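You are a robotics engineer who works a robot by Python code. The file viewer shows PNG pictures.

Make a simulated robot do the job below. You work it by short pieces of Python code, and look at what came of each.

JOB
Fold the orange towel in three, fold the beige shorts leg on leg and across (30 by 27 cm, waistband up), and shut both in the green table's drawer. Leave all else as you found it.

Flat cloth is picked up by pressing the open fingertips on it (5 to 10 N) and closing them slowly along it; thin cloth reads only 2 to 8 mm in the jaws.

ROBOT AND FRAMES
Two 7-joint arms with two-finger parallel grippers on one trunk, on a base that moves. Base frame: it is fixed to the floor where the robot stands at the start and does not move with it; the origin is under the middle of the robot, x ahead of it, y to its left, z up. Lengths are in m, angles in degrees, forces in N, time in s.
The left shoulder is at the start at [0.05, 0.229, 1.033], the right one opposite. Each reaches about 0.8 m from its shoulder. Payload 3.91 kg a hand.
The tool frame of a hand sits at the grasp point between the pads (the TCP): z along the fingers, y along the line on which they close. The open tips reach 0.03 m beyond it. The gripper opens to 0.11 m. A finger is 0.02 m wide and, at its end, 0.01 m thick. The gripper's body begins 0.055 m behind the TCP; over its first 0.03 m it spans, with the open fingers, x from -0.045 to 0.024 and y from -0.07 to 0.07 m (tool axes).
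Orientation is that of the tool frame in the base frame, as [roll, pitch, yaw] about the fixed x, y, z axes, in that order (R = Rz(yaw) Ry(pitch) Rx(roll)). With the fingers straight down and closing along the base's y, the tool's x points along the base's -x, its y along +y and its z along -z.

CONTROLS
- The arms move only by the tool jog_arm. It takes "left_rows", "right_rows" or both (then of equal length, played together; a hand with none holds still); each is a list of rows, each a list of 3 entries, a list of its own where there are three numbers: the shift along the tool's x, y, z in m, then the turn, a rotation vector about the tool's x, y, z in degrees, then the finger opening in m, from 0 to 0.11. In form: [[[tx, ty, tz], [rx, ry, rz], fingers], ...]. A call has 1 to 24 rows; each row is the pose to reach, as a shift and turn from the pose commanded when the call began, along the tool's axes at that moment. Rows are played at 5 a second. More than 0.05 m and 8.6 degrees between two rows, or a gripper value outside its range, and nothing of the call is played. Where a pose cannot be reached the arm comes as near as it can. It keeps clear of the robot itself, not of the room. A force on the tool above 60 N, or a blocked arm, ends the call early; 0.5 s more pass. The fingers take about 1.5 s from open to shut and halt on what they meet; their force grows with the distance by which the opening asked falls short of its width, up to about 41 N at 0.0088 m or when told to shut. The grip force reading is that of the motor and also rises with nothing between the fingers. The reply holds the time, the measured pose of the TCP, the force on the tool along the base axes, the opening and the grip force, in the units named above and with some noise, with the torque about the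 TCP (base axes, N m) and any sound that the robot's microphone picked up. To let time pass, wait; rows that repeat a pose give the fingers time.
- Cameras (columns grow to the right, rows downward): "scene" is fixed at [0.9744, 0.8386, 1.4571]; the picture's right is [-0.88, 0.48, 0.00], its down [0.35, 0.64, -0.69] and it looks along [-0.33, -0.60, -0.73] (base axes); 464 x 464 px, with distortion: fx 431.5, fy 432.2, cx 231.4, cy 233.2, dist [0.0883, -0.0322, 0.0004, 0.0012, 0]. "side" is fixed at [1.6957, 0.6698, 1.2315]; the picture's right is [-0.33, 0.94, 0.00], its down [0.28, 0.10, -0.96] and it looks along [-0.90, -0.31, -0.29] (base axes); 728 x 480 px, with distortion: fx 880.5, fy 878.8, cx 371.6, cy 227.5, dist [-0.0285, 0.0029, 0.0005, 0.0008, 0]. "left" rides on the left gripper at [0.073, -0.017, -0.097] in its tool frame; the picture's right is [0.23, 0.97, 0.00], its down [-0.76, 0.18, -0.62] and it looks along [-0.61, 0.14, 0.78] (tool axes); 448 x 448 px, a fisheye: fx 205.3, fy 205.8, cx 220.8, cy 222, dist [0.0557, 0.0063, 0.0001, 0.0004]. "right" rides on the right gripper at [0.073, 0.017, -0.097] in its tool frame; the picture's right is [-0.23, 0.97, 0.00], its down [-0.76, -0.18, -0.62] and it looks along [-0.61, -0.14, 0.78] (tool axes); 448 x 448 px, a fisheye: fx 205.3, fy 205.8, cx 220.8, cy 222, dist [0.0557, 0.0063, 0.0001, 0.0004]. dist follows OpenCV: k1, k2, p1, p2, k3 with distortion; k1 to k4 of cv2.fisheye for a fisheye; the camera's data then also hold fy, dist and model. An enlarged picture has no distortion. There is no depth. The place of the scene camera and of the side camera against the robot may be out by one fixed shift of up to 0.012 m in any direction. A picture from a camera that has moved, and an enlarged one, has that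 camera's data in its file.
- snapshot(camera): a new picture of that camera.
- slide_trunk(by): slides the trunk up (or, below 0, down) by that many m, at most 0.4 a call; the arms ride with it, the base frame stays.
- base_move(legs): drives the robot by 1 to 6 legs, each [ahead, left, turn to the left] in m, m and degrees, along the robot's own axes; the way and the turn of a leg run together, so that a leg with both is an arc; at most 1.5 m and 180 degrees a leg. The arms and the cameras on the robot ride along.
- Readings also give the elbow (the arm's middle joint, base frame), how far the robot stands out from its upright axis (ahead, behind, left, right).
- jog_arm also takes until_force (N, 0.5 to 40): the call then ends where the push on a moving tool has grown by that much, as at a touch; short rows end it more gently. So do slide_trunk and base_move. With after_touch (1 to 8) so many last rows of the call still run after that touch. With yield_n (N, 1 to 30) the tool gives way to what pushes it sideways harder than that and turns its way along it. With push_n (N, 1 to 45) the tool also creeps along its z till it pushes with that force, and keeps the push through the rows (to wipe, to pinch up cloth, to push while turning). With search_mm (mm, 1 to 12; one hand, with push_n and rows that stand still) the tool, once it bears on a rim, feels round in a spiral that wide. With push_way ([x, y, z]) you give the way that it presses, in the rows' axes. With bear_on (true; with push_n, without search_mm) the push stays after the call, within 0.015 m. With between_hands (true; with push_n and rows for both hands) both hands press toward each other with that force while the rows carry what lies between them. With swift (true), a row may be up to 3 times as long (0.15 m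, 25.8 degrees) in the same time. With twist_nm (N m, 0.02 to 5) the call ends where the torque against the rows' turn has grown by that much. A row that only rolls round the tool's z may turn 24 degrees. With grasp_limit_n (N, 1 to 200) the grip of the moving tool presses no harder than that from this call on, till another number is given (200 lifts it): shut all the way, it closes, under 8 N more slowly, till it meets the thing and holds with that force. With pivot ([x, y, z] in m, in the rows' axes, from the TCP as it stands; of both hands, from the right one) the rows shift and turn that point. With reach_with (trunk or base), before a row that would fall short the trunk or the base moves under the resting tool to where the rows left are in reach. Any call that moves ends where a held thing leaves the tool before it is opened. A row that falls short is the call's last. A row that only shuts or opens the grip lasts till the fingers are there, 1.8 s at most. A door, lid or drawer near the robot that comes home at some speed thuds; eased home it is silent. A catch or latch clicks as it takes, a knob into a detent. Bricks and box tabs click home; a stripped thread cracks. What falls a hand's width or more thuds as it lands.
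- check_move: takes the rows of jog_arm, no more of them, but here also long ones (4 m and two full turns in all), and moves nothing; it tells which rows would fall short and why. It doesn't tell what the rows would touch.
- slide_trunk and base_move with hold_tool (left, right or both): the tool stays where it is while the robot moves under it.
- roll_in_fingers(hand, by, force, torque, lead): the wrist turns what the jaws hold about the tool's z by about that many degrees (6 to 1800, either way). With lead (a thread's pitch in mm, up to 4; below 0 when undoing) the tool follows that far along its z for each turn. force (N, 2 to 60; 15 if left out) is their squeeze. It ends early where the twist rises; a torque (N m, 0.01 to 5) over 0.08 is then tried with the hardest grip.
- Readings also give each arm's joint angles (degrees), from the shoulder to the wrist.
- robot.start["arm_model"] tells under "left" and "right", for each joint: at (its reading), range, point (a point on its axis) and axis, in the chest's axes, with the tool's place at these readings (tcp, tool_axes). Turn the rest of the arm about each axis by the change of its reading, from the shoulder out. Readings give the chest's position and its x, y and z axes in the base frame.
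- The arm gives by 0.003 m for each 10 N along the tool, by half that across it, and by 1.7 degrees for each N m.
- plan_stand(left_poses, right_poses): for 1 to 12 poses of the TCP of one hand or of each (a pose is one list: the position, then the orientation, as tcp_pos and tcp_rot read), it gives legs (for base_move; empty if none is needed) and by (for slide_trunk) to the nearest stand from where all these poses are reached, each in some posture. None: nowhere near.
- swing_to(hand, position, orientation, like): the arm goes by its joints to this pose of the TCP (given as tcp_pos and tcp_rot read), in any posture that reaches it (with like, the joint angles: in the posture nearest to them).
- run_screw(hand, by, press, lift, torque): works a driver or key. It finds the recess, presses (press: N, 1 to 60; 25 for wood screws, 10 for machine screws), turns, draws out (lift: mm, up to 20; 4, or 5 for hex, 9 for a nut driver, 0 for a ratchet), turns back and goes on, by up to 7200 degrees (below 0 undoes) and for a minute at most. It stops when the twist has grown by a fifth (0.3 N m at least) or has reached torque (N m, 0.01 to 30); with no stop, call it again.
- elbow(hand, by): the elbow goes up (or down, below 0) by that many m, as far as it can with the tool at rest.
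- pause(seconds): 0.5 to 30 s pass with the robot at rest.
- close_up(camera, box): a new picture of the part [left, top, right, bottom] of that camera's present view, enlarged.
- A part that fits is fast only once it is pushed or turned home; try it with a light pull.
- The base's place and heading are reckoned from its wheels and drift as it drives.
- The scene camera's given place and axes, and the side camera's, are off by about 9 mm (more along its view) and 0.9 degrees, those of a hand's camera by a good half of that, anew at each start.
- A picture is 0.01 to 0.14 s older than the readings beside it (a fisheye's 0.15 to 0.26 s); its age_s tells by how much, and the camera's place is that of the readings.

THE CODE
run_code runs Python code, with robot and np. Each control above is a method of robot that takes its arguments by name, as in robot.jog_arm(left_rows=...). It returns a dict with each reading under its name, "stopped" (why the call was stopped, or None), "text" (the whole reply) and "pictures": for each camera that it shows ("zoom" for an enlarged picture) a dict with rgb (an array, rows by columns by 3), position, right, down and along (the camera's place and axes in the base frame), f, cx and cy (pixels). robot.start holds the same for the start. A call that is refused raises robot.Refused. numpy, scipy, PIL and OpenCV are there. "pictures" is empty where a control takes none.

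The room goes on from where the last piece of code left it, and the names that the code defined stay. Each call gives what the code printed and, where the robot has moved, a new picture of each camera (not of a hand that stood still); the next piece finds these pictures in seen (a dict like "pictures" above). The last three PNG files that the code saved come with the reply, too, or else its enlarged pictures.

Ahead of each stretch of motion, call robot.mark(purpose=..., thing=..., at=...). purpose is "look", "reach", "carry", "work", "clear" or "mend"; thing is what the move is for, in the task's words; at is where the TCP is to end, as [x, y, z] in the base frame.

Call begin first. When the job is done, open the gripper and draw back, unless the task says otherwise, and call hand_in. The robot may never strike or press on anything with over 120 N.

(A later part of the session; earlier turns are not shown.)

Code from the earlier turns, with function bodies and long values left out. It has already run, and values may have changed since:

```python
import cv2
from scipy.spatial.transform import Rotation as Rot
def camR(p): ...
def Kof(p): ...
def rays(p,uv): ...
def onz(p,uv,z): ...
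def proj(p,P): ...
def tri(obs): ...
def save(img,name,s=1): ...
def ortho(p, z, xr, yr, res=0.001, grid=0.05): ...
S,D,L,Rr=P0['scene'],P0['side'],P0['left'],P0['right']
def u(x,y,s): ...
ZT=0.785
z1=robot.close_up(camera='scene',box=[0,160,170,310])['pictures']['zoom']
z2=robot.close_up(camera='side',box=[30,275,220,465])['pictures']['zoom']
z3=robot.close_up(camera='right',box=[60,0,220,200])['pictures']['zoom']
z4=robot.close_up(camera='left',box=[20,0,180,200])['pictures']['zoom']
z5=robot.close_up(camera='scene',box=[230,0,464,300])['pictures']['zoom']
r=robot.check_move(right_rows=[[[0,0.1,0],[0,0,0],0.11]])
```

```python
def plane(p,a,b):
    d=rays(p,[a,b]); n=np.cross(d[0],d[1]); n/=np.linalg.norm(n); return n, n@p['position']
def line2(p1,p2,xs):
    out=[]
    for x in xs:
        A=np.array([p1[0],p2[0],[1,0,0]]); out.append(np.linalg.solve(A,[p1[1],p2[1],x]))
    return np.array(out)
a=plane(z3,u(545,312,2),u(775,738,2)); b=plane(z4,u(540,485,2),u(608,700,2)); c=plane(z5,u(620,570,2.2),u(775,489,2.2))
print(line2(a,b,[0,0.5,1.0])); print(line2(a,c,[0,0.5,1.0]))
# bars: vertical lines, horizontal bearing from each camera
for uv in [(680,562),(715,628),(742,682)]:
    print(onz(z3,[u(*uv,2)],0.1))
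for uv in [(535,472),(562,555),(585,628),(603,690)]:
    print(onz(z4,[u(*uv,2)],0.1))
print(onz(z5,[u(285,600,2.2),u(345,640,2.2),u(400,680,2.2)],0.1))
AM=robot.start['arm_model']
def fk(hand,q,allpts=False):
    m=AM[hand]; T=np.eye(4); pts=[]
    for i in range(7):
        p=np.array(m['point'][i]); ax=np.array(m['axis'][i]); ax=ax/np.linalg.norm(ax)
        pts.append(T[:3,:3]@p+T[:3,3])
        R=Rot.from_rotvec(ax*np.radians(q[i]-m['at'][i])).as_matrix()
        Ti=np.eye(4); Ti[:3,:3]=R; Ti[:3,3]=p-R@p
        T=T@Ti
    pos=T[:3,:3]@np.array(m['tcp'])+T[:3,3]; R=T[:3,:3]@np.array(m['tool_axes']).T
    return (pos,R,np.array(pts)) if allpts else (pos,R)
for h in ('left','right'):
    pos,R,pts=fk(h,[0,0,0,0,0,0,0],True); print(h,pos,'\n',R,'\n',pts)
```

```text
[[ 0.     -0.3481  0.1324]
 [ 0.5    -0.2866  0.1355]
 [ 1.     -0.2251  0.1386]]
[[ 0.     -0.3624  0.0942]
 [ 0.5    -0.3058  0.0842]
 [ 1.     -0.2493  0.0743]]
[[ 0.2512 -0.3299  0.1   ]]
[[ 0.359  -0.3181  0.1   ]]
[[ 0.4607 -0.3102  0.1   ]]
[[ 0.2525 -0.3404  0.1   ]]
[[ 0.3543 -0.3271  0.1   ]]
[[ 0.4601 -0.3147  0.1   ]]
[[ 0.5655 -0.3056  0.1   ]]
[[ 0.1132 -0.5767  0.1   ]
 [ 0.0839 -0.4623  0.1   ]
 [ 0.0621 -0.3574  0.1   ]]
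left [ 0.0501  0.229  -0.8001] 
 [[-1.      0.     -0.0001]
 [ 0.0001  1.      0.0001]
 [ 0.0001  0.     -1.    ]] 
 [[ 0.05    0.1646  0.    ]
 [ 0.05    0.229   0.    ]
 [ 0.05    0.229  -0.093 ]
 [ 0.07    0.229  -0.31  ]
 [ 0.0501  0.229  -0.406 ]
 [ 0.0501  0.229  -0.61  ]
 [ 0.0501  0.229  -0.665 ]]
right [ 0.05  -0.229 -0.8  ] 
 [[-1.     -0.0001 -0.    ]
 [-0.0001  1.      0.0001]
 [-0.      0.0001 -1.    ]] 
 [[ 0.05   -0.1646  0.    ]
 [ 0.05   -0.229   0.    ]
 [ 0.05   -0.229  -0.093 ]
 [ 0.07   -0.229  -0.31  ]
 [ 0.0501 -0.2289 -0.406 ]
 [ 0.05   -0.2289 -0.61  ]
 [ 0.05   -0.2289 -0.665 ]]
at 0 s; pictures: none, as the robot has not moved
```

```python
def Rof(rpy): return Rot.from_euler('xyz',rpy,degrees=True).as_matrix()
def rpyof(R): return Rot.from_matrix(R).as_euler('xyz',degrees=True)
def tips(r,h):
    p=np.array(r[h+'_tcp_pos']);R=Rof(r[h+'_tcp_rot']);w=r[h+'_width']
    return np.array([p+R@[0,s*(w/2+0.005),0.03] for s in (-1,1)])
def fingerbox(r,h):
    p=np.array(r[h+'_tcp_pos']);R=Rof(r[h+'_tcp_rot']);w=r[h+'_width']
    return [np.array([p+R@[x,s*(w/2+y),0.03] for x,y in ((-.01,0),(.01,0),(.01,.01),(-.01,.01))]) for s in (-1,1)]
def zoom(cam,box): return robot.close_up(camera=cam,box=[int(b) for b in box])['pictures']['zoom']
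def drawtips(z,r,s=2):
    im=cv2.resize(z['rgb'],None,fx=s,fy=s,interpolation=cv2.INTER_CUBIC)
    for h in ('left','right'):
        for b in fingerbox(r,h):
            q=(proj(z,b)+0.5)*s-0.5
            cv2.polylines(im,[np.round(q).astype(np.int32)],True,(255,0,0),1)
    return im
r0=robot.start
za=zoom('scene',[235,35,315,115]); zb=zoom('scene',[370,60,450,140])
zc=zoom('side',[200,90,320,170]); zd=zoom('side',[440,60,560,140])
save(np.hstack([drawtips(za,r0,1.5),drawtips(zb,r0,1.5)]),'a.png'); save(np.vstack([drawtips(zc,r0,1),drawtips(zd,r0,1)]),'b.png')
for z in (za,zb,zc,zd): print(z['rgb'].shape,z['f'],z['cx'],z['cy'])
```

```text
(464, 464, 3) 2524.2 -20.0 1143.2
(464, 464, 3) 2549.6 -799.1 1001.3
(479, 728, 3) 5239.2 1029.2 821.6
(479, 728, 3) 5233.6 -400.3 1000.1
at 0 s; pictures: a.png, b.png
```

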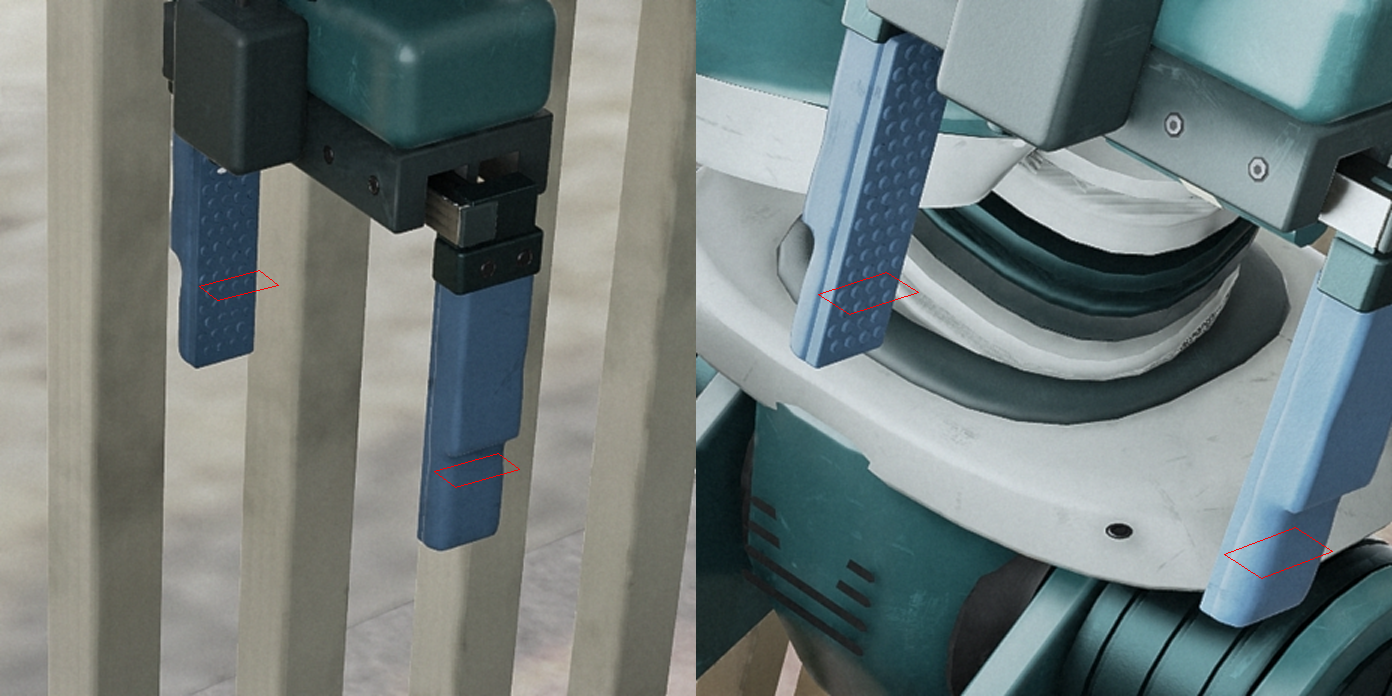

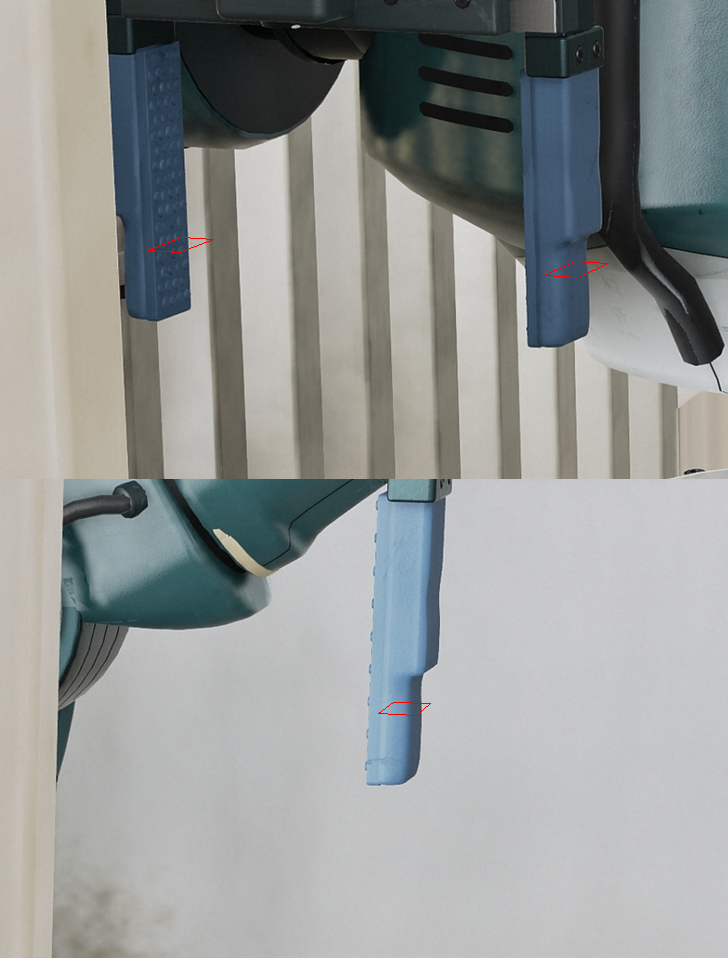

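```python
from scipy.optimize import least_squares
def adj(p,d):
    q=dict(p); R=Rot.from_rotvec(d[3:6]).as_matrix()
    q['position']=np.asarray(p['position'])+d[:3]
    for k in ('right','down','along'): q[k]=R@np.asarray(p[k])
    return q
tl=tips(r0,'left'); tr=tips(r0,'right')
def shifted(z,P,duv): return proj(z,P)[0]+np.array(duv)
known=[('scene',za,tr[0],shifted(za,tr[0],(-21/1.5,68/1.5))),('scene',za,tr[1],shifted(za,tr[1],(-19/1.5,66/1.5))),
       ('scene',zb,tl[0],shifted(zb,tl[0],(-29/1.5,55/1.5))),('scene',zb,tl[1],shifted(zb,tl[1],(-24/1.5,52/1.5))),
       ('side',zc,tr[0],shifted(zc,tr[0],(-20,69))),('side',zc,tr[1],shifted(zc,tr[1],(-19,71))),('side',zd,tl[1],shifted(zd,tl[1],(-12,72)))]
feats=[ ([('scene',S,u(421,295,2.2)),('side',D,u(237,461,1.8)),('left',L,u(62,457,2.3)),('right',Rr,u(388,533,2.3))],0.0),
 ([('scene',S,u(561,494,2.2)),('side',D,u(650,516,1.8)),('left',L,u(370,556,2.3))],None),
 ([('scene',S,u(779,694,2.2)),('side',D,u(1020,549,1.8)),('left',L,u(633,572,2.3))],0.004),
 ([('scene',S,u(849,756,2.2)),('side',D,u(1116,557,1.8))],0.004),
 ([('scene',S,u(634,866,2.2)),('side',D,u(1078,664,1.8))],0.004),
 ([('scene',S,u(414,605,2.2)),('side',D,u(624,628,1.8))],0.006),
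 ([('scene',S,u(181,854,2.2)),('side',D,u(680,832,1.8))],0.004),
 ([('scene',S,u(381,522,2.2)),('side',D,u(482,597,1.8))],0.0),
 ([('scene',z1,u(456,572,2)),('side',z2,u(937,540,2))],None)]
cams=['scene','side','left','right']
X0=np.array([tri([(p,uv) for _,p,uv in f])[0] for f,_ in feats])
def res(x):
    d={c:x[6*i:6*i+6] for i,c in enumerate(cams)}; sh=x[24:27]; zt=x[27]; X=x[28:].reshape(-1,3); out=[]
    for c in cams:
        k=1 if c in('scene','side') else 0.6
        out+=list((d[c][:3]-(sh if k==1 else 0))/(0.006*k)); out+=list(d[c][3:]/np.radians(0.6*k))
    out+=list(sh/0.006)
    for c,p,P,uv in known: out+=list((proj(adj(p,d[c]),P)[0]-uv)/p['f']/0.002)
    for (f,h),Xi in zip(feats,X):
        for c,p,uv in f: out+=list((proj(adj(p,d[c]),Xi)[0]-uv)/p['f']/(0.002 if c in('scene','side') else 0.005))
        if h is not None: out.append((Xi[2]-zt-h)/0.002)
    return np.array(out)
sol=least_squares(res,np.r_[np.zeros(27),0.79,X0.ravel()])
x=sol.x; print(sol.cost); CAL={c:x[6*i:6*i+6] for i,c in enumerate(cams)}
for c in cams: print(c,CAL[c][:3],np.degrees(CAL[c][3:]))
print('zt',x[27]); print(x[28:].reshape(-1,3))
save(np.hstack([drawtips(L,r0,1.5),drawtips(Rr,r0,1.5)]),'a.png')
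```

```text
13.9933023211627
scene [-0.0029 -0.0052  0.0042] [-0.7699 -0.1312 -0.6234]
side [-0.0024  0.0036 -0.0023] [-0.1516  0.7923 -0.0294]
left [-0.0007  0.0017  0.0036] [-0.2219 -0.1538  0.2283]
right [ 0.0014 -0.0036  0.003 ] [-0.2687 -0.1919 -0.1066]
zt 0.798359577604692
[[ 0.5742 -0.1109  0.7977]
 [ 0.6114  0.2823  0.809 ]
 [ 0.5757  0.5596  0.8032]
 [ 0.5663  0.6277  0.8029]
 [ 0.7574  0.6188  0.8023]
 [ 0.7938  0.3311  0.8023]
 [ 1.0311  0.4514  0.804 ]
 [ 0.776   0.2194  0.7982]
 [ 0.951   0.1845  0.805 ]]
at 0 s; pictures: a.png
```

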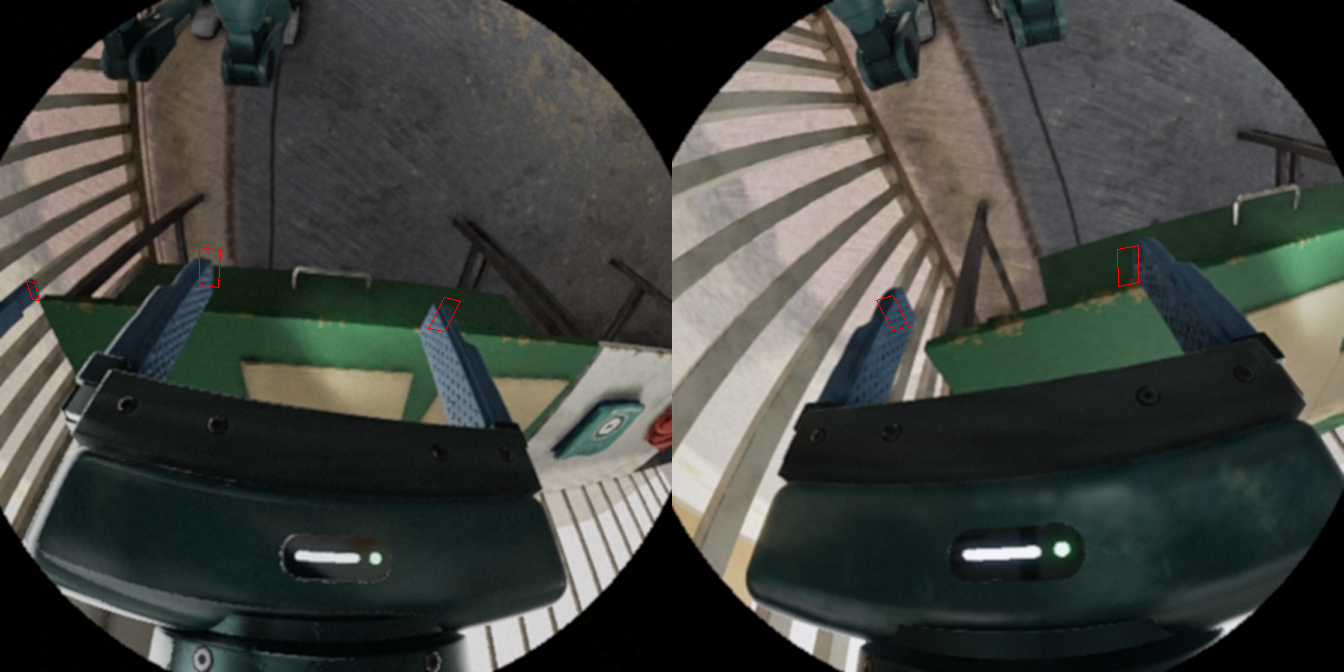

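```python
ZT=0.7985
Sc=adj(S,CAL['scene']); Dc=adj(D,CAL['side']); Lc=adj(L,CAL['left']); Rc=adj(Rr,CAL['right'])
e=onz(Sc,[u(421,295,2.2),u(1020,770,2.2),u(0,463,2.2)],ZT); print(e, np.degrees(np.arctan2(e[0,0]-e[1,0],e[1,1]-e[0,1])), np.degrees(np.arctan2(e[2,1]-e[0,1],e[2,0]-e[0,0])))
e=onz(Dc,[u(237,461,1.8),u(1309,537,1.8),u(67,573,1.8)],ZT); print(e, np.degrees(np.arctan2(e[0,0]-e[1,0],e[1,1]-e[0,1])), np.degrees(np.arctan2(e[2,1]-e[0,1],e[2,0]-e[0,0])))
e=onz(Lc,[u(62,457,2.3),u(918,526,2.3),u(868,582,2.3)],ZT); print(e, np.degrees(np.arctan2(e[0,0]-e[1,0],e[1,1]-e[0,1])))
TH=7.3; C0=np.array([0.574,-0.110,0])
RT=Rot.from_euler('z',TH,degrees=True).as_matrix()
def T2B(P): return np.asarray(P,float)@RT.T+C0
def B2T(P): return (np.asarray(P,float)-C0)@RT
def orthoT(p,z,ur,vr,res=0.001,grid=0.05):
    xs=np.arange(ur[1],ur[0],-res); ys=np.arange(vr[1],vr[0],-res)
    Y,X=np.meshgrid(ys,xs)
    uv=proj(p,T2B(np.c_[X.ravel(),Y.ravel(),np.full(X.size,z)])).astype(np.float32)
    im=cv2.remap(np.ascontiguousarray(p['rgb']),uv[:,0].reshape(X.shape),uv[:,1].reshape(X.shape),cv2.INTER_CUBIC)
    if grid:
        ov=im.copy()
        for x in np.arange(np.ceil(ur[0]/grid)*grid,ur[1],grid):
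            r=int(round((ur[1]-x)/res)); cv2.line(ov,(0,r),(im.shape[1],r),(255,255,255),1)
        for y in np.arange(np.ceil(vr[0]/grid)*grid,vr[1],grid):
            c=int(round((vr[1]-y)/res)); cv2.line(ov,(c,0),(c,im.shape[0]),(255,255,255),1)
        im=cv2.addWeighted(ov,0.2,im,0.8,0)
        for x in np.arange(np.ceil(ur[0]/0.1)*0.1,ur[1],0.1):
            cv2.putText(im,'%.1f'%x,(2,int(round((ur[1]-x)/res))),0,0.45,(255,255,0),1)
        for y in np.arange(np.ceil(vr[0]/0.1)*0.1,vr[1],0.1):
            cv2.putText(im,'%.1f'%y,(int(round((vr[1]-y)/res)),12),0,0.45,(0,255,255),1)
    return im
save(orthoT(Sc,ZT+0.004,(-0.1,0.7),(-0.1,1.1)),'a.png')
for n,uv in dict(hemRo=(561,494),hemRi=(779,694),hemLi=(849,756),crotch=(634,866),waistR=(124,888),waistRb=(181,854),seam=(432,1019)).items(): print(n,B2T(onz(Sc,[u(*uv,2.2)],ZT+0.004)))
print('hemLo',B2T(onz(Lc,[u(870,582,2.3)],ZT+0.004)))
print('handle',B2T(tri([(Lc,u(455,411,2.3)),(Rc,u(866,302,2.3))])[0]),B2T(tri([(Lc,u(569,423,2.3)),(Rc,u(960,286,2.3))])[0]))
print('drawer bottom R',B2T(tri([(Lc,u(225,405,2.3)),(Rc,u(563,396,2.3))])[0]))
print('robot',B2T([0,0,0]),'fence',B2T([[0,-0.355,0],[1,-0.233,0]]))
```

```text
[[ 0.5743 -0.1112  0.7985]
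 [ 0.4617  0.6948  0.7985]
 [ 1.0747 -0.0449  0.7985]] 7.9536676692199695 7.543594491984632
[[ 0.5726 -0.1156  0.7985]
 [ 0.4602  0.7653  0.7985]
 [ 0.8367 -0.0818  0.7985]] 7.273139749610093 7.2891876865768745
[[ 0.5708 -0.105   0.7985]
 [ 0.4337  0.9164  0.7985]
 [ 0.5358  0.909   0.7985]] 7.644977285233979
hemRo [[0.083  0.3799 0.8025]]
hemRi [[0.0864 0.6638 0.8025]]
hemLi [[0.0859 0.7324 0.8025]]
crotch [[0.2746 0.6996 0.8025]]
waistR [[0.5654 0.4982 0.8025]]
waistRb [[0.5252 0.4993 0.8025]]
seam [[0.4413 0.6955 0.8025]]
hemLo [[0.0876 1.0136 0.8025]]
handle [-0.039   0.4592  0.7213] [-0.0356  0.5769  0.7208]
drawer bottom R [-0.0047  0.1676  0.6686]
robot [-0.5554  0.182   0.    ] fence [[-0.6005 -0.1701  0.    ]
 [ 0.4069 -0.1761  0.    ]]
at 0 s; pictures: a.png
```

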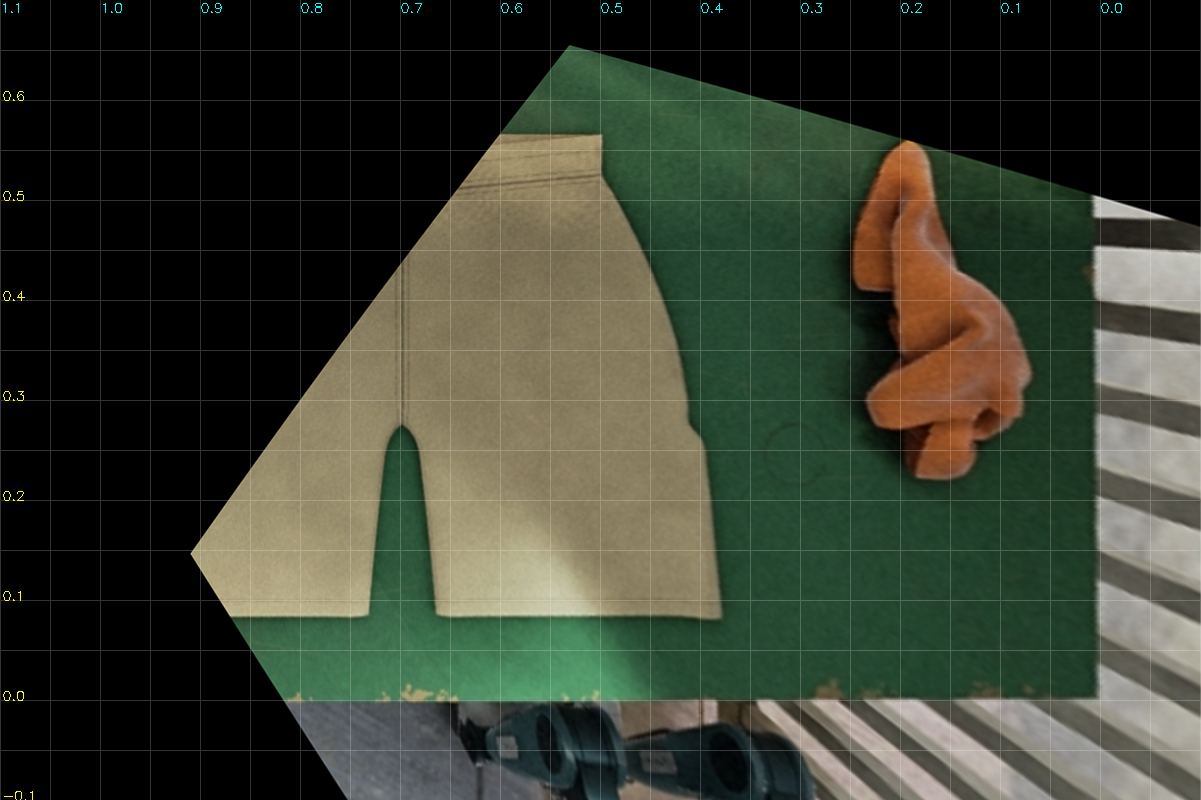

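```python
za=zoom('scene',[0,225,80,305]); zb=zoom('scene',[85,165,165,245])
save(np.hstack([za['rgb'],zb['rgb']]),'a.png',1.7)
zc=zoom('side',[0,390,130,480]); save(zc['rgb'],'b.png',1.5)
ze=zoom('side',[250,100,450,300]); save(ze['rgb'],'c.png',1.5)
```

```text
at 0 s; pictures: a.png, b.png, c.png
```

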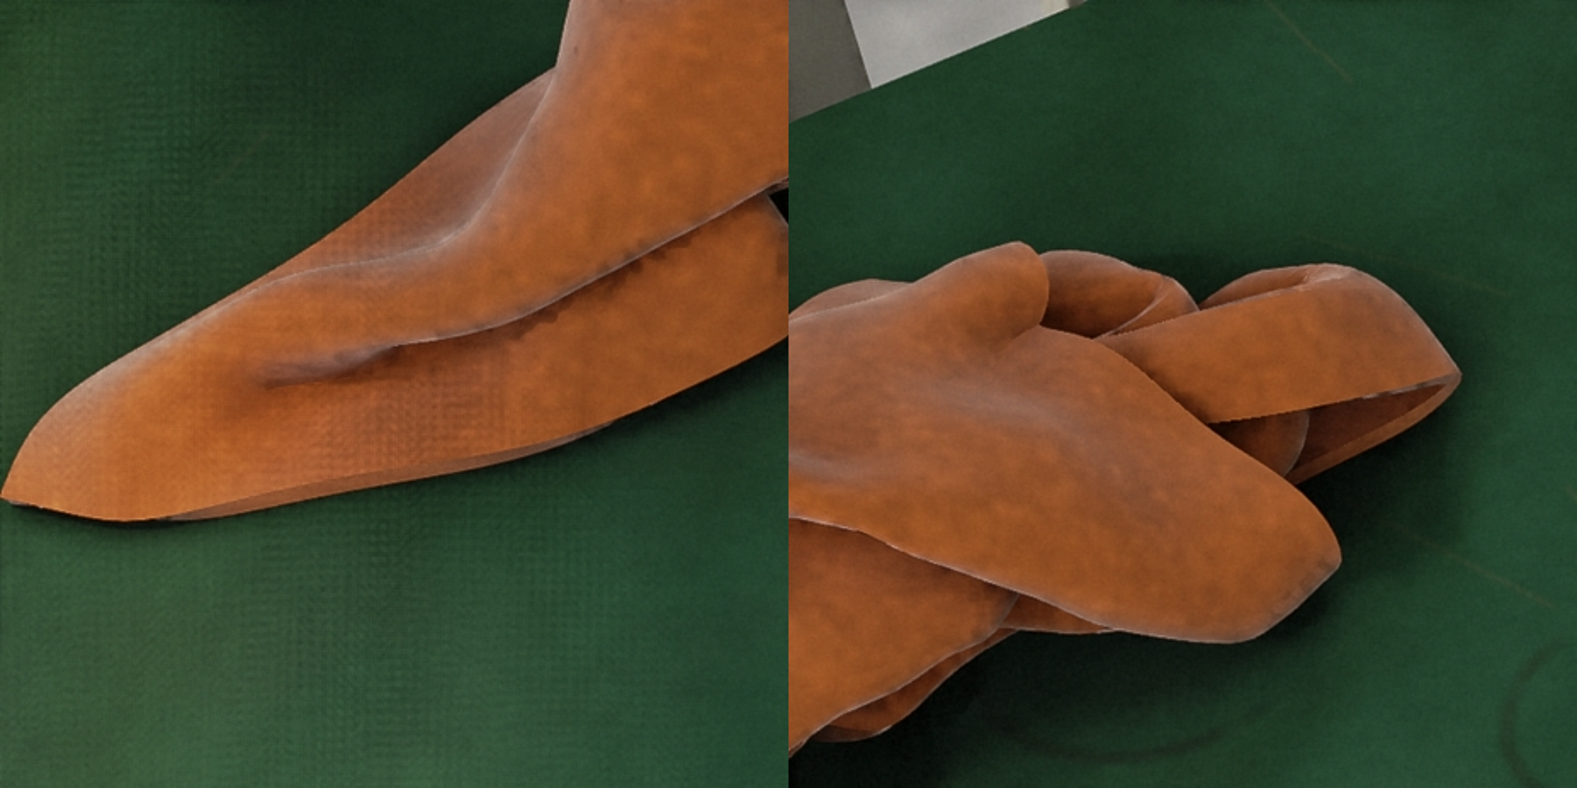

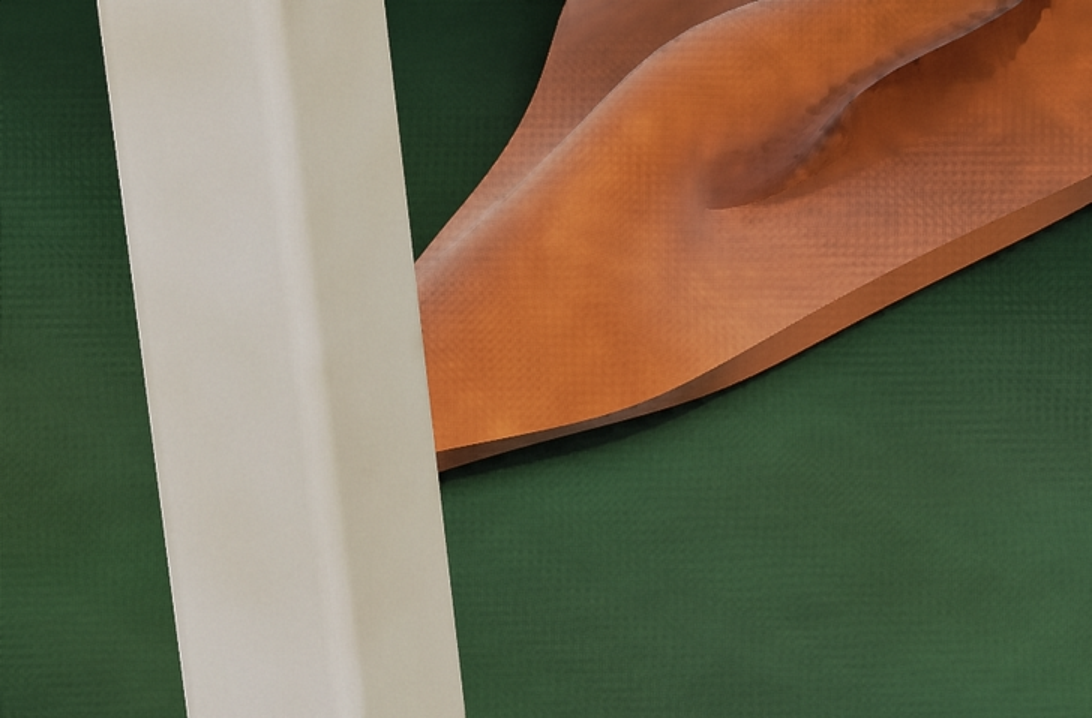

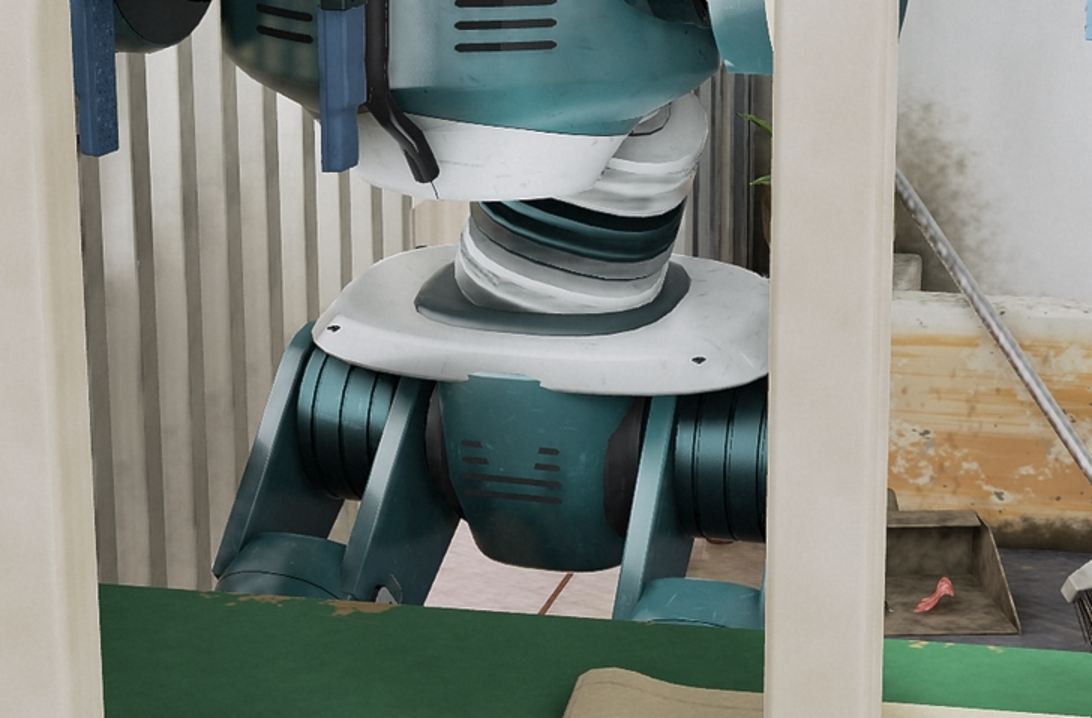

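```python
zec=adj(ze,CAL['side']); z5c=adj(z5,CAL['scene'])
print('hip plate front',tri([(zec,u(505,378,1.5)),(z5c,u(750,374,2.2))]))
print('chest bottom',tri([(zec,u(432,180,1.5)),(z5c,u(684,252,2.2))]))
print('chest front',tri([(zec,u(378,95,1.5)),(z5c,u(628,200,2.2))]))
print('thigh top R',tri([(zec,u(290,540,1.5)),(z5c,u(600,412,2.2))]))
z1c=adj(z1,CAL['scene']); z2c=adj(z2,CAL['side'])
print('pleat start',B2T(tri([(z1c,u(150,622,2)),(z2c,u(516,706,2))])[0]))
print('heap top',B2T(tri([(z1c,u(432,362,2)),(z2c,u(793,215,2))])[0]))
zac=adj(za,CAL['scene'])
print('tip',B2T(onz(zac,[u(2,497,1.7),u(130,520,1.7),u(60,395,1.7),u(250,293,1.7)],ZT+0.008)))
```

```text
hip plate front (array([-0.0292,  0.0004,  0.7423]), [0.0002, 0.0002])
chest bottom (array([0.0896, 0.0031, 0.8876]), [0.0017, 0.0017])
chest front (array([0.1609, 0.0025, 0.9468]), [0.0017, 0.0017])
thigh top R (array([ 0.0157, -0.1282,  0.6428]), [0.0049, 0.0049])
pleat start [0.5081 0.2019 0.8094]
heap top [0.3871 0.2044 0.8664]
tip [[0.561  0.198  0.8065]
 [0.5428 0.2187 0.8065]
 [0.5439 0.1785 0.8065]
 [0.5047 0.1745 0.8065]]
at 0 s; pictures: none, as the robot has not moved
```

```python
STATE={'r':robot.start}
def rep(r):
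    STATE['r']=r
    print('t',r['t'],'stopped:',r['stopped'])
    for h in ('left','right'):
        R=RT.T@Rof(r[h+'_tcp_rot'])
        print(h,'T',B2T(r[h+'_tcp_pos']),'z',R[:,2].round(2),'y',R[:,1].round(2),'w',r[h+'_width'],'gf',r[h+'_gripper_force'],'F',r[h+'_force'],'\n    q',r[h+'_joint angles'],'elbT',B2T(r[h+'_elbow']))
    b=r['robot x, y, heading']; print('base T',B2T([b[0],b[1],0])[:2],b[2]-TH,'chest',r['chest position'])
    extra=[l for l in r['text'].split('\n') if not any(l.startswith(k) for k in ('t:','left_','right_','trunk travel','robot x','stands out','chest'))]
    if extra: print('|'.join(extra))
    return r
robot.mark(purpose='reach',thing='orange towel',at=T2B([0.535,0.197,0.83]).tolist())
r=rep(robot.base_move(legs=[[0.372,0.222,7.4]]))
```

```text
t 2.5 stopped: None
left T [0.1626 0.7407 1.0522] z [-0.01  0.01 -1.  ] y [-0.01  1.    0.01] w 0.1099 gf 0.1 F [0.3, 0.1, -0.3] 
    q [0.4, 120.4, 21.9, 112.0, 126.6, -97.2, 30.2] elbT [-0.102  0.872  1.196]
right T [0.2519 0.4186 0.989 ] z [-0.    0.01 -1.  ] y [-0.01  1.    0.01] w 0.1099 gf 0.0 F [0.2, -0.1, -0.1] 
    q [107.8, 8.1, -84.9, 85.8, -72.9, 98.3, -100.2] elbT [0.1817 0.129  1.129 ]
base T [-0.1675  0.3792] 0.7000000000000002 chest [0.363, 0.2447, 1.033]
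at 3 s; pictures: scene, right, left, side
```

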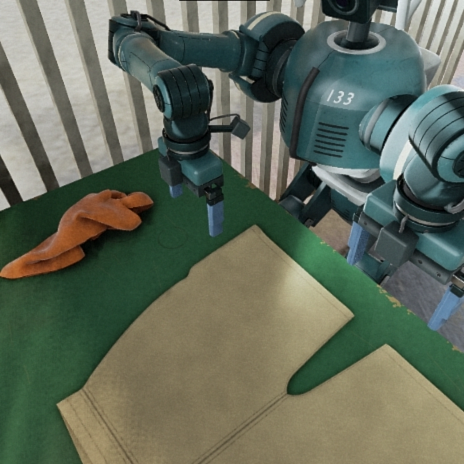

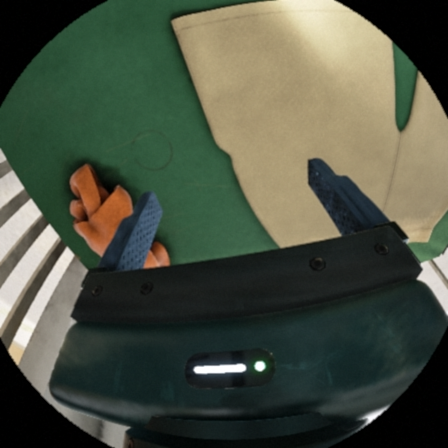

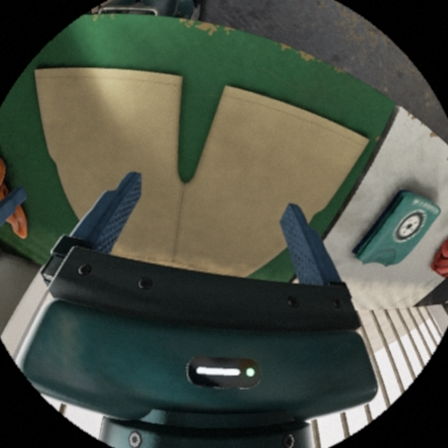

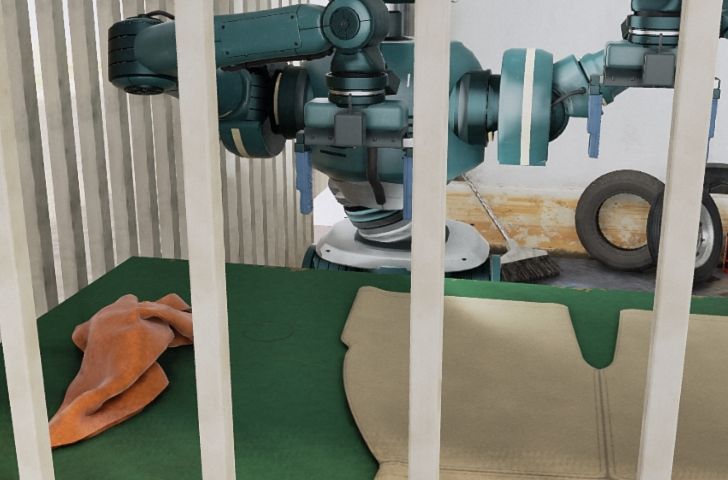

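```python
C00=C0.copy(); RT0=RT.copy()
def toT(p,C,R):
    q=dict(p); q['position']=(np.asarray(p['position'])-C)@R
    for k in ('right','down','along'): q[k]=np.asarray(p[k])@R
    return q
HCAL={'left':np.zeros(6),'right':np.zeros(6)}   # in camera axes
def pt(p,cam):
    if cam in('scene','side'): return toT(adj(p,CAL[cam]),C00,RT0)
    Rc_=camR(p); d=HCAL[cam]
    return toT(adj(p,np.r_[Rc_@d[:3],Rc_@d[3:]]),C0,RT)
def zt(cam,box): return pt(zoom(cam,box),cam)
def snap(cam): return pt(robot.snapshot(camera=cam)['pictures'][cam],cam)
def zat(cam,P,half):
    base={'scene':S,'side':D}.get(cam)
    p=pt(base,cam) if base is not None else snap(cam)
    c=proj(p,P)[0]; H,W=p['rgb'].shape[:2]
    hx=half*(W/H); hy=half
    l=np.clip(c[0]-hx,0,W-2*hx); t=np.clip(c[1]-hy,0,H-2*hy)
    return zt(cam,[l,t,l+2*hx,t+2*hy])
def drawT(z,r,s=1.5):
    im=cv2.resize(z['rgb'],None,fx=s,fy=s,interpolation=cv2.INTER_CUBIC)
    for h in ('left','right'):
        for b in fingerbox(r,h):
            q=(proj(z,B2T(b))+0.5)*s-0.5
            if np.all(np.abs(q)<5000): cv2.polylines(im,[np.round(q).astype(np.int32)],True,(255,0,0),1)
    return im
r1=r; P1=dict(seen)
zs=[zat('scene',B2T(tips(r,'right').mean(0)),45),zat('scene',B2T(tips(r,'left').mean(0)),65),zat('side',B2T(tips(r,'right').mean(0)),50),zat('side',B2T(tips(r,'left').mean(0)),50)]
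save(np.hstack([drawT(z,r) for z in zs[:2]]),'a.png'); save(np.vstack([drawT(z,r,1) for z in zs[2:]]),'b.png')
save(np.hstack([P1['left']['rgb'],P1['right']['rgb']]),'c.png',2)
```

```text
at 3 s; pictures: a.png, b.png, c.png
```

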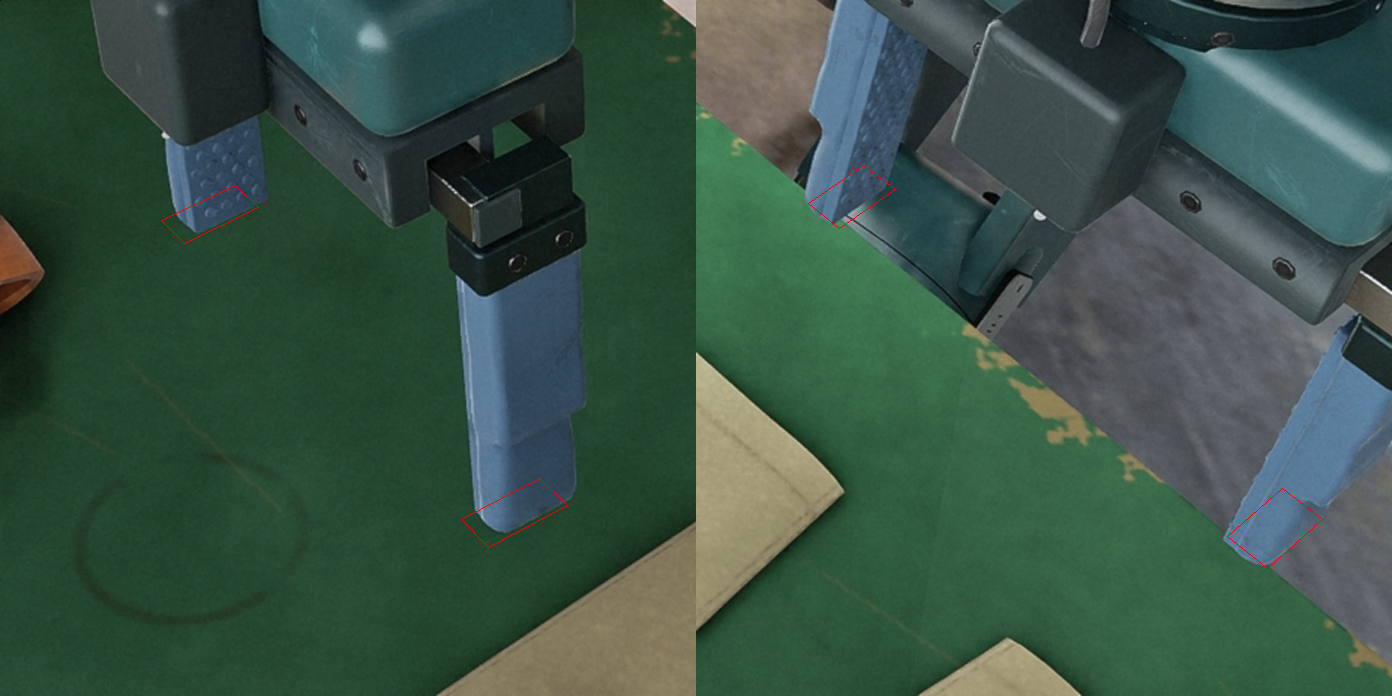

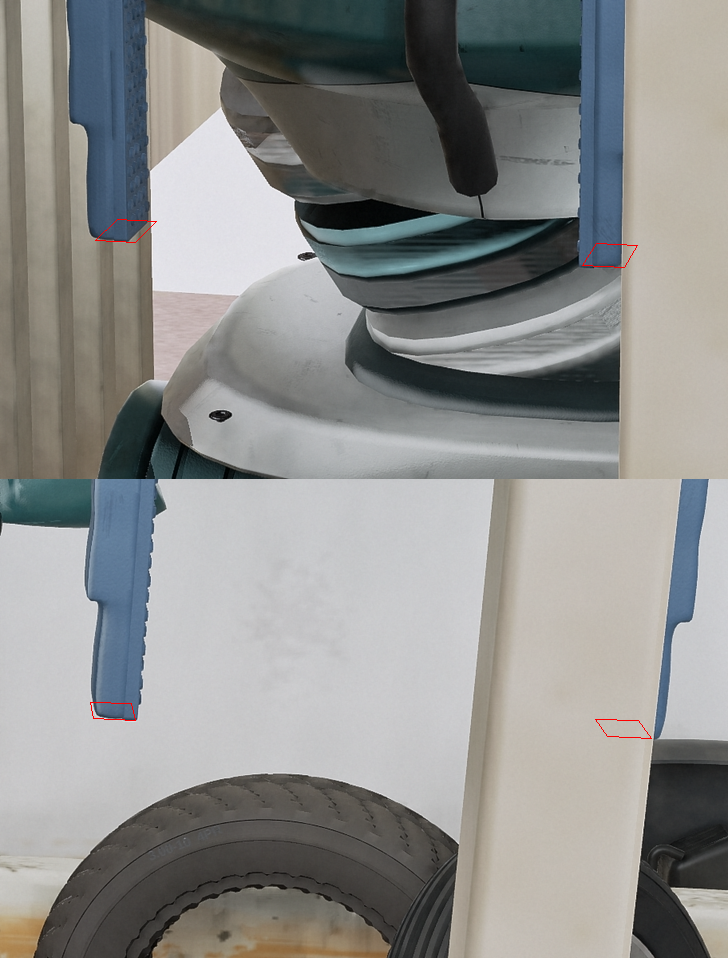

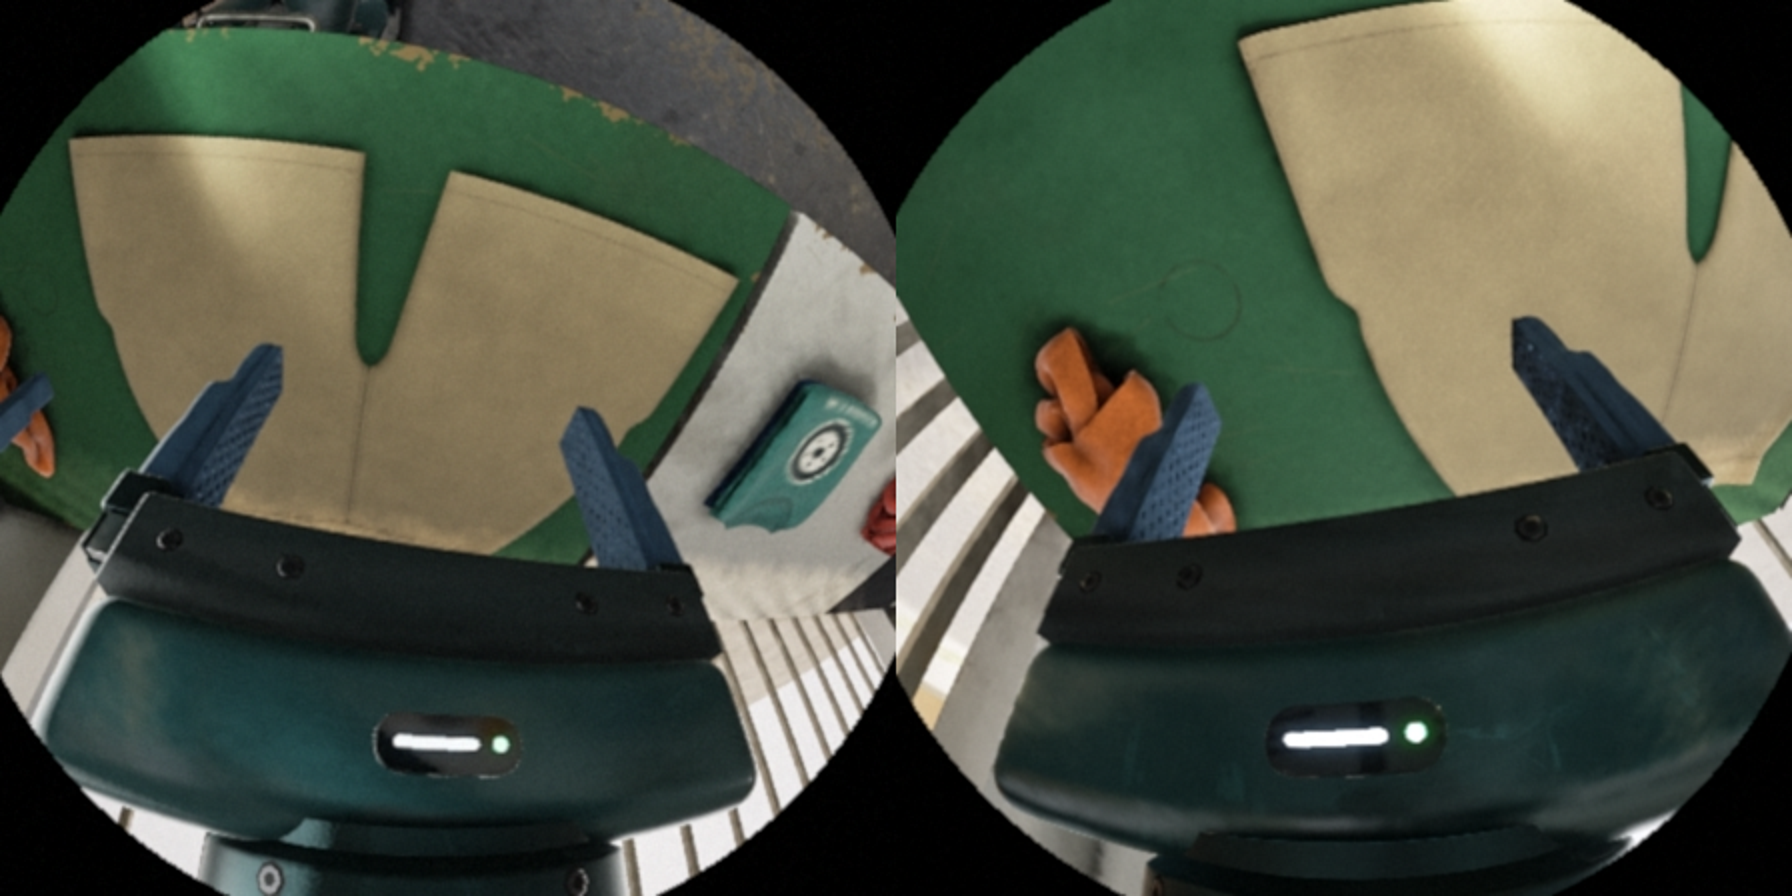

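```python
ZS=0.803
KP=dict(hemRo=[0.083,0.380,0.806],hemRi=[0.0864,0.6638,ZS],hemLi=[0.0859,0.7324,ZS],crotch=[0.2746,0.6996,ZS],notch=[0.276,0.412,ZS],ring=[0.246,0.303,0.7985],corner=[0,0,0.7985])
obsL=[(P1['left'],KP['hemRo'],u(70,139,2)),(P1['left'],KP['hemRi'],u(365,153,2)),(P1['left'],KP['hemLi'],u(451,171,2)),(P1['left'],KP['crotch'],u(369,367,2)),(P1['left'],KP['notch'],u(113,324,2)),
      (L,KP['hemRo'],u(370,556,2.3)),(L,KP['hemRi'],u(633,572,2.3)),(L,KP['corner'],u(62,457,2.3)),(P1['left'],[0.56,0.197,0.806],u(46,476,2))]
obsR=[(P1['right'],KP['hemRo'],u(1239-896,41,2)),(P1['right'],KP['crotch'],u(1698-896,264,2)),(P1['right'],KP['notch'],u(1359-896,318,2)),(P1['right'],KP['ring'],u(1202-896,300,2)),(Rr,KP['corner'],u(388,533,2.3))]
def tipin(r,h,s,x): 
    p=np.array(r[h+'_tcp_pos']);R=Rof(r[h+'_tcp_rot']);w=r[h+'_width']
    return B2T(p+R@[x,s*w/2,0.03])
obsL+=[(P1['left'],tipin(r1,'left',-1,0.009),u(280,346,2)),(P1['left'],tipin(r1,'left',1,0.009),u(577,407,2))]
obsR+=[(P1['right'],tipin(r1,'right',-1,0.009),u(1207-896,388,2)),(P1['right'],tipin(r1,'right',1,0.009),u(1512-896,320,2))]
for h,obs in (('left',obsL),('right',obsR)):
    def f(d):
        HCAL[h]=d
        return np.r_[np.concatenate([proj(pt(p,h),P)[0]-uv for p,P,uv in obs])/1.5,d[:3]/0.005,d[3:]/np.radians(0.6)]
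    s=least_squares(f,np.zeros(6)); HCAL[h]=s.x; print(h,s.x[:3],np.degrees(s.x[3:]),(s.fun[:-6]*1.5).round(1))
def orthoT(p,z,ur,vr,res=0.001,grid=0.05):
    xs=np.arange(ur[1],ur[0],-res); ys=np.arange(vr[1],vr[0],-res)
    Y,X=np.meshgrid(ys,xs)
    uv=proj(p,np.c_[X.ravel(),Y.ravel(),np.full(X.size,z)]).astype(np.float32)
    im=cv2.remap(np.ascontiguousarray(p['rgb']),uv[:,0].reshape(X.shape),uv[:,1].reshape(X.shape),cv2.INTER_CUBIC)
    if grid:
        ov=im.copy()
        for x in np.arange(np.ceil(ur[0]/grid)*grid,ur[1],grid):
            r=int(round((ur[1]-x)/res)); cv2.line(ov,(0,r),(im.shape[1],r),(255,255,255),1)
        for y in np.arange(np.ceil(vr[0]/grid)*grid,vr[1],grid):
            c=int(round((vr[1]-y)/res)); cv2.line(ov,(c,0),(c,im.shape[0]),(255,255,255),1)
        im=cv2.addWeighted(ov,0.2,im,0.8,0)
        for x in np.arange(np.ceil(ur[0]/0.1)*0.1,ur[1],0.1):
            cv2.putText(im,'%.1f'%x,(2,int(round((ur[1]-x)/res))),0,0.45,(255,255,0),1)
        for y in np.arange(np.ceil(vr[0]/0.1)*0.1,vr[1],0.1):
            cv2.putText(im,'%.1f'%y,(int(round((vr[1]-y)/res)),12),0,0.45,(0,255,255),1)
    return im
save(orthoT(pt(P1['left'],'left'),ZS,(-0.1,0.8),(-0.1,1.2),0.0012),'a.png')
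save(orthoT(pt(P1['right'],'right'),ZS,(-0.1,0.8),(-0.1,1.2),0.0012),'b.png')
```

```text
left [ 0.0069 -0.002  -0.0051] [ 0.2204 -0.6448 -0.3485] [-0.5 -3.4 -0.8 -1.  -0.4 -1.2 -0.3 -0.2 -0.8 -0.3 -0.8  0.4  0.4  2.4
  0.9  3.3  0.8  0.2  2.3  0.4 -1.3 -0.3]
right [-0.0047  0.0066  0.0003] [ 1.2865 -0.967  -1.2151] [-2.6 -1.5 -0.2  0.2 -3.4 -5.9 -0.6 -0.   2.7  3.6  2.5 -2.  -0.4  4.1]
at 3 s; pictures: a.png, b.png
```

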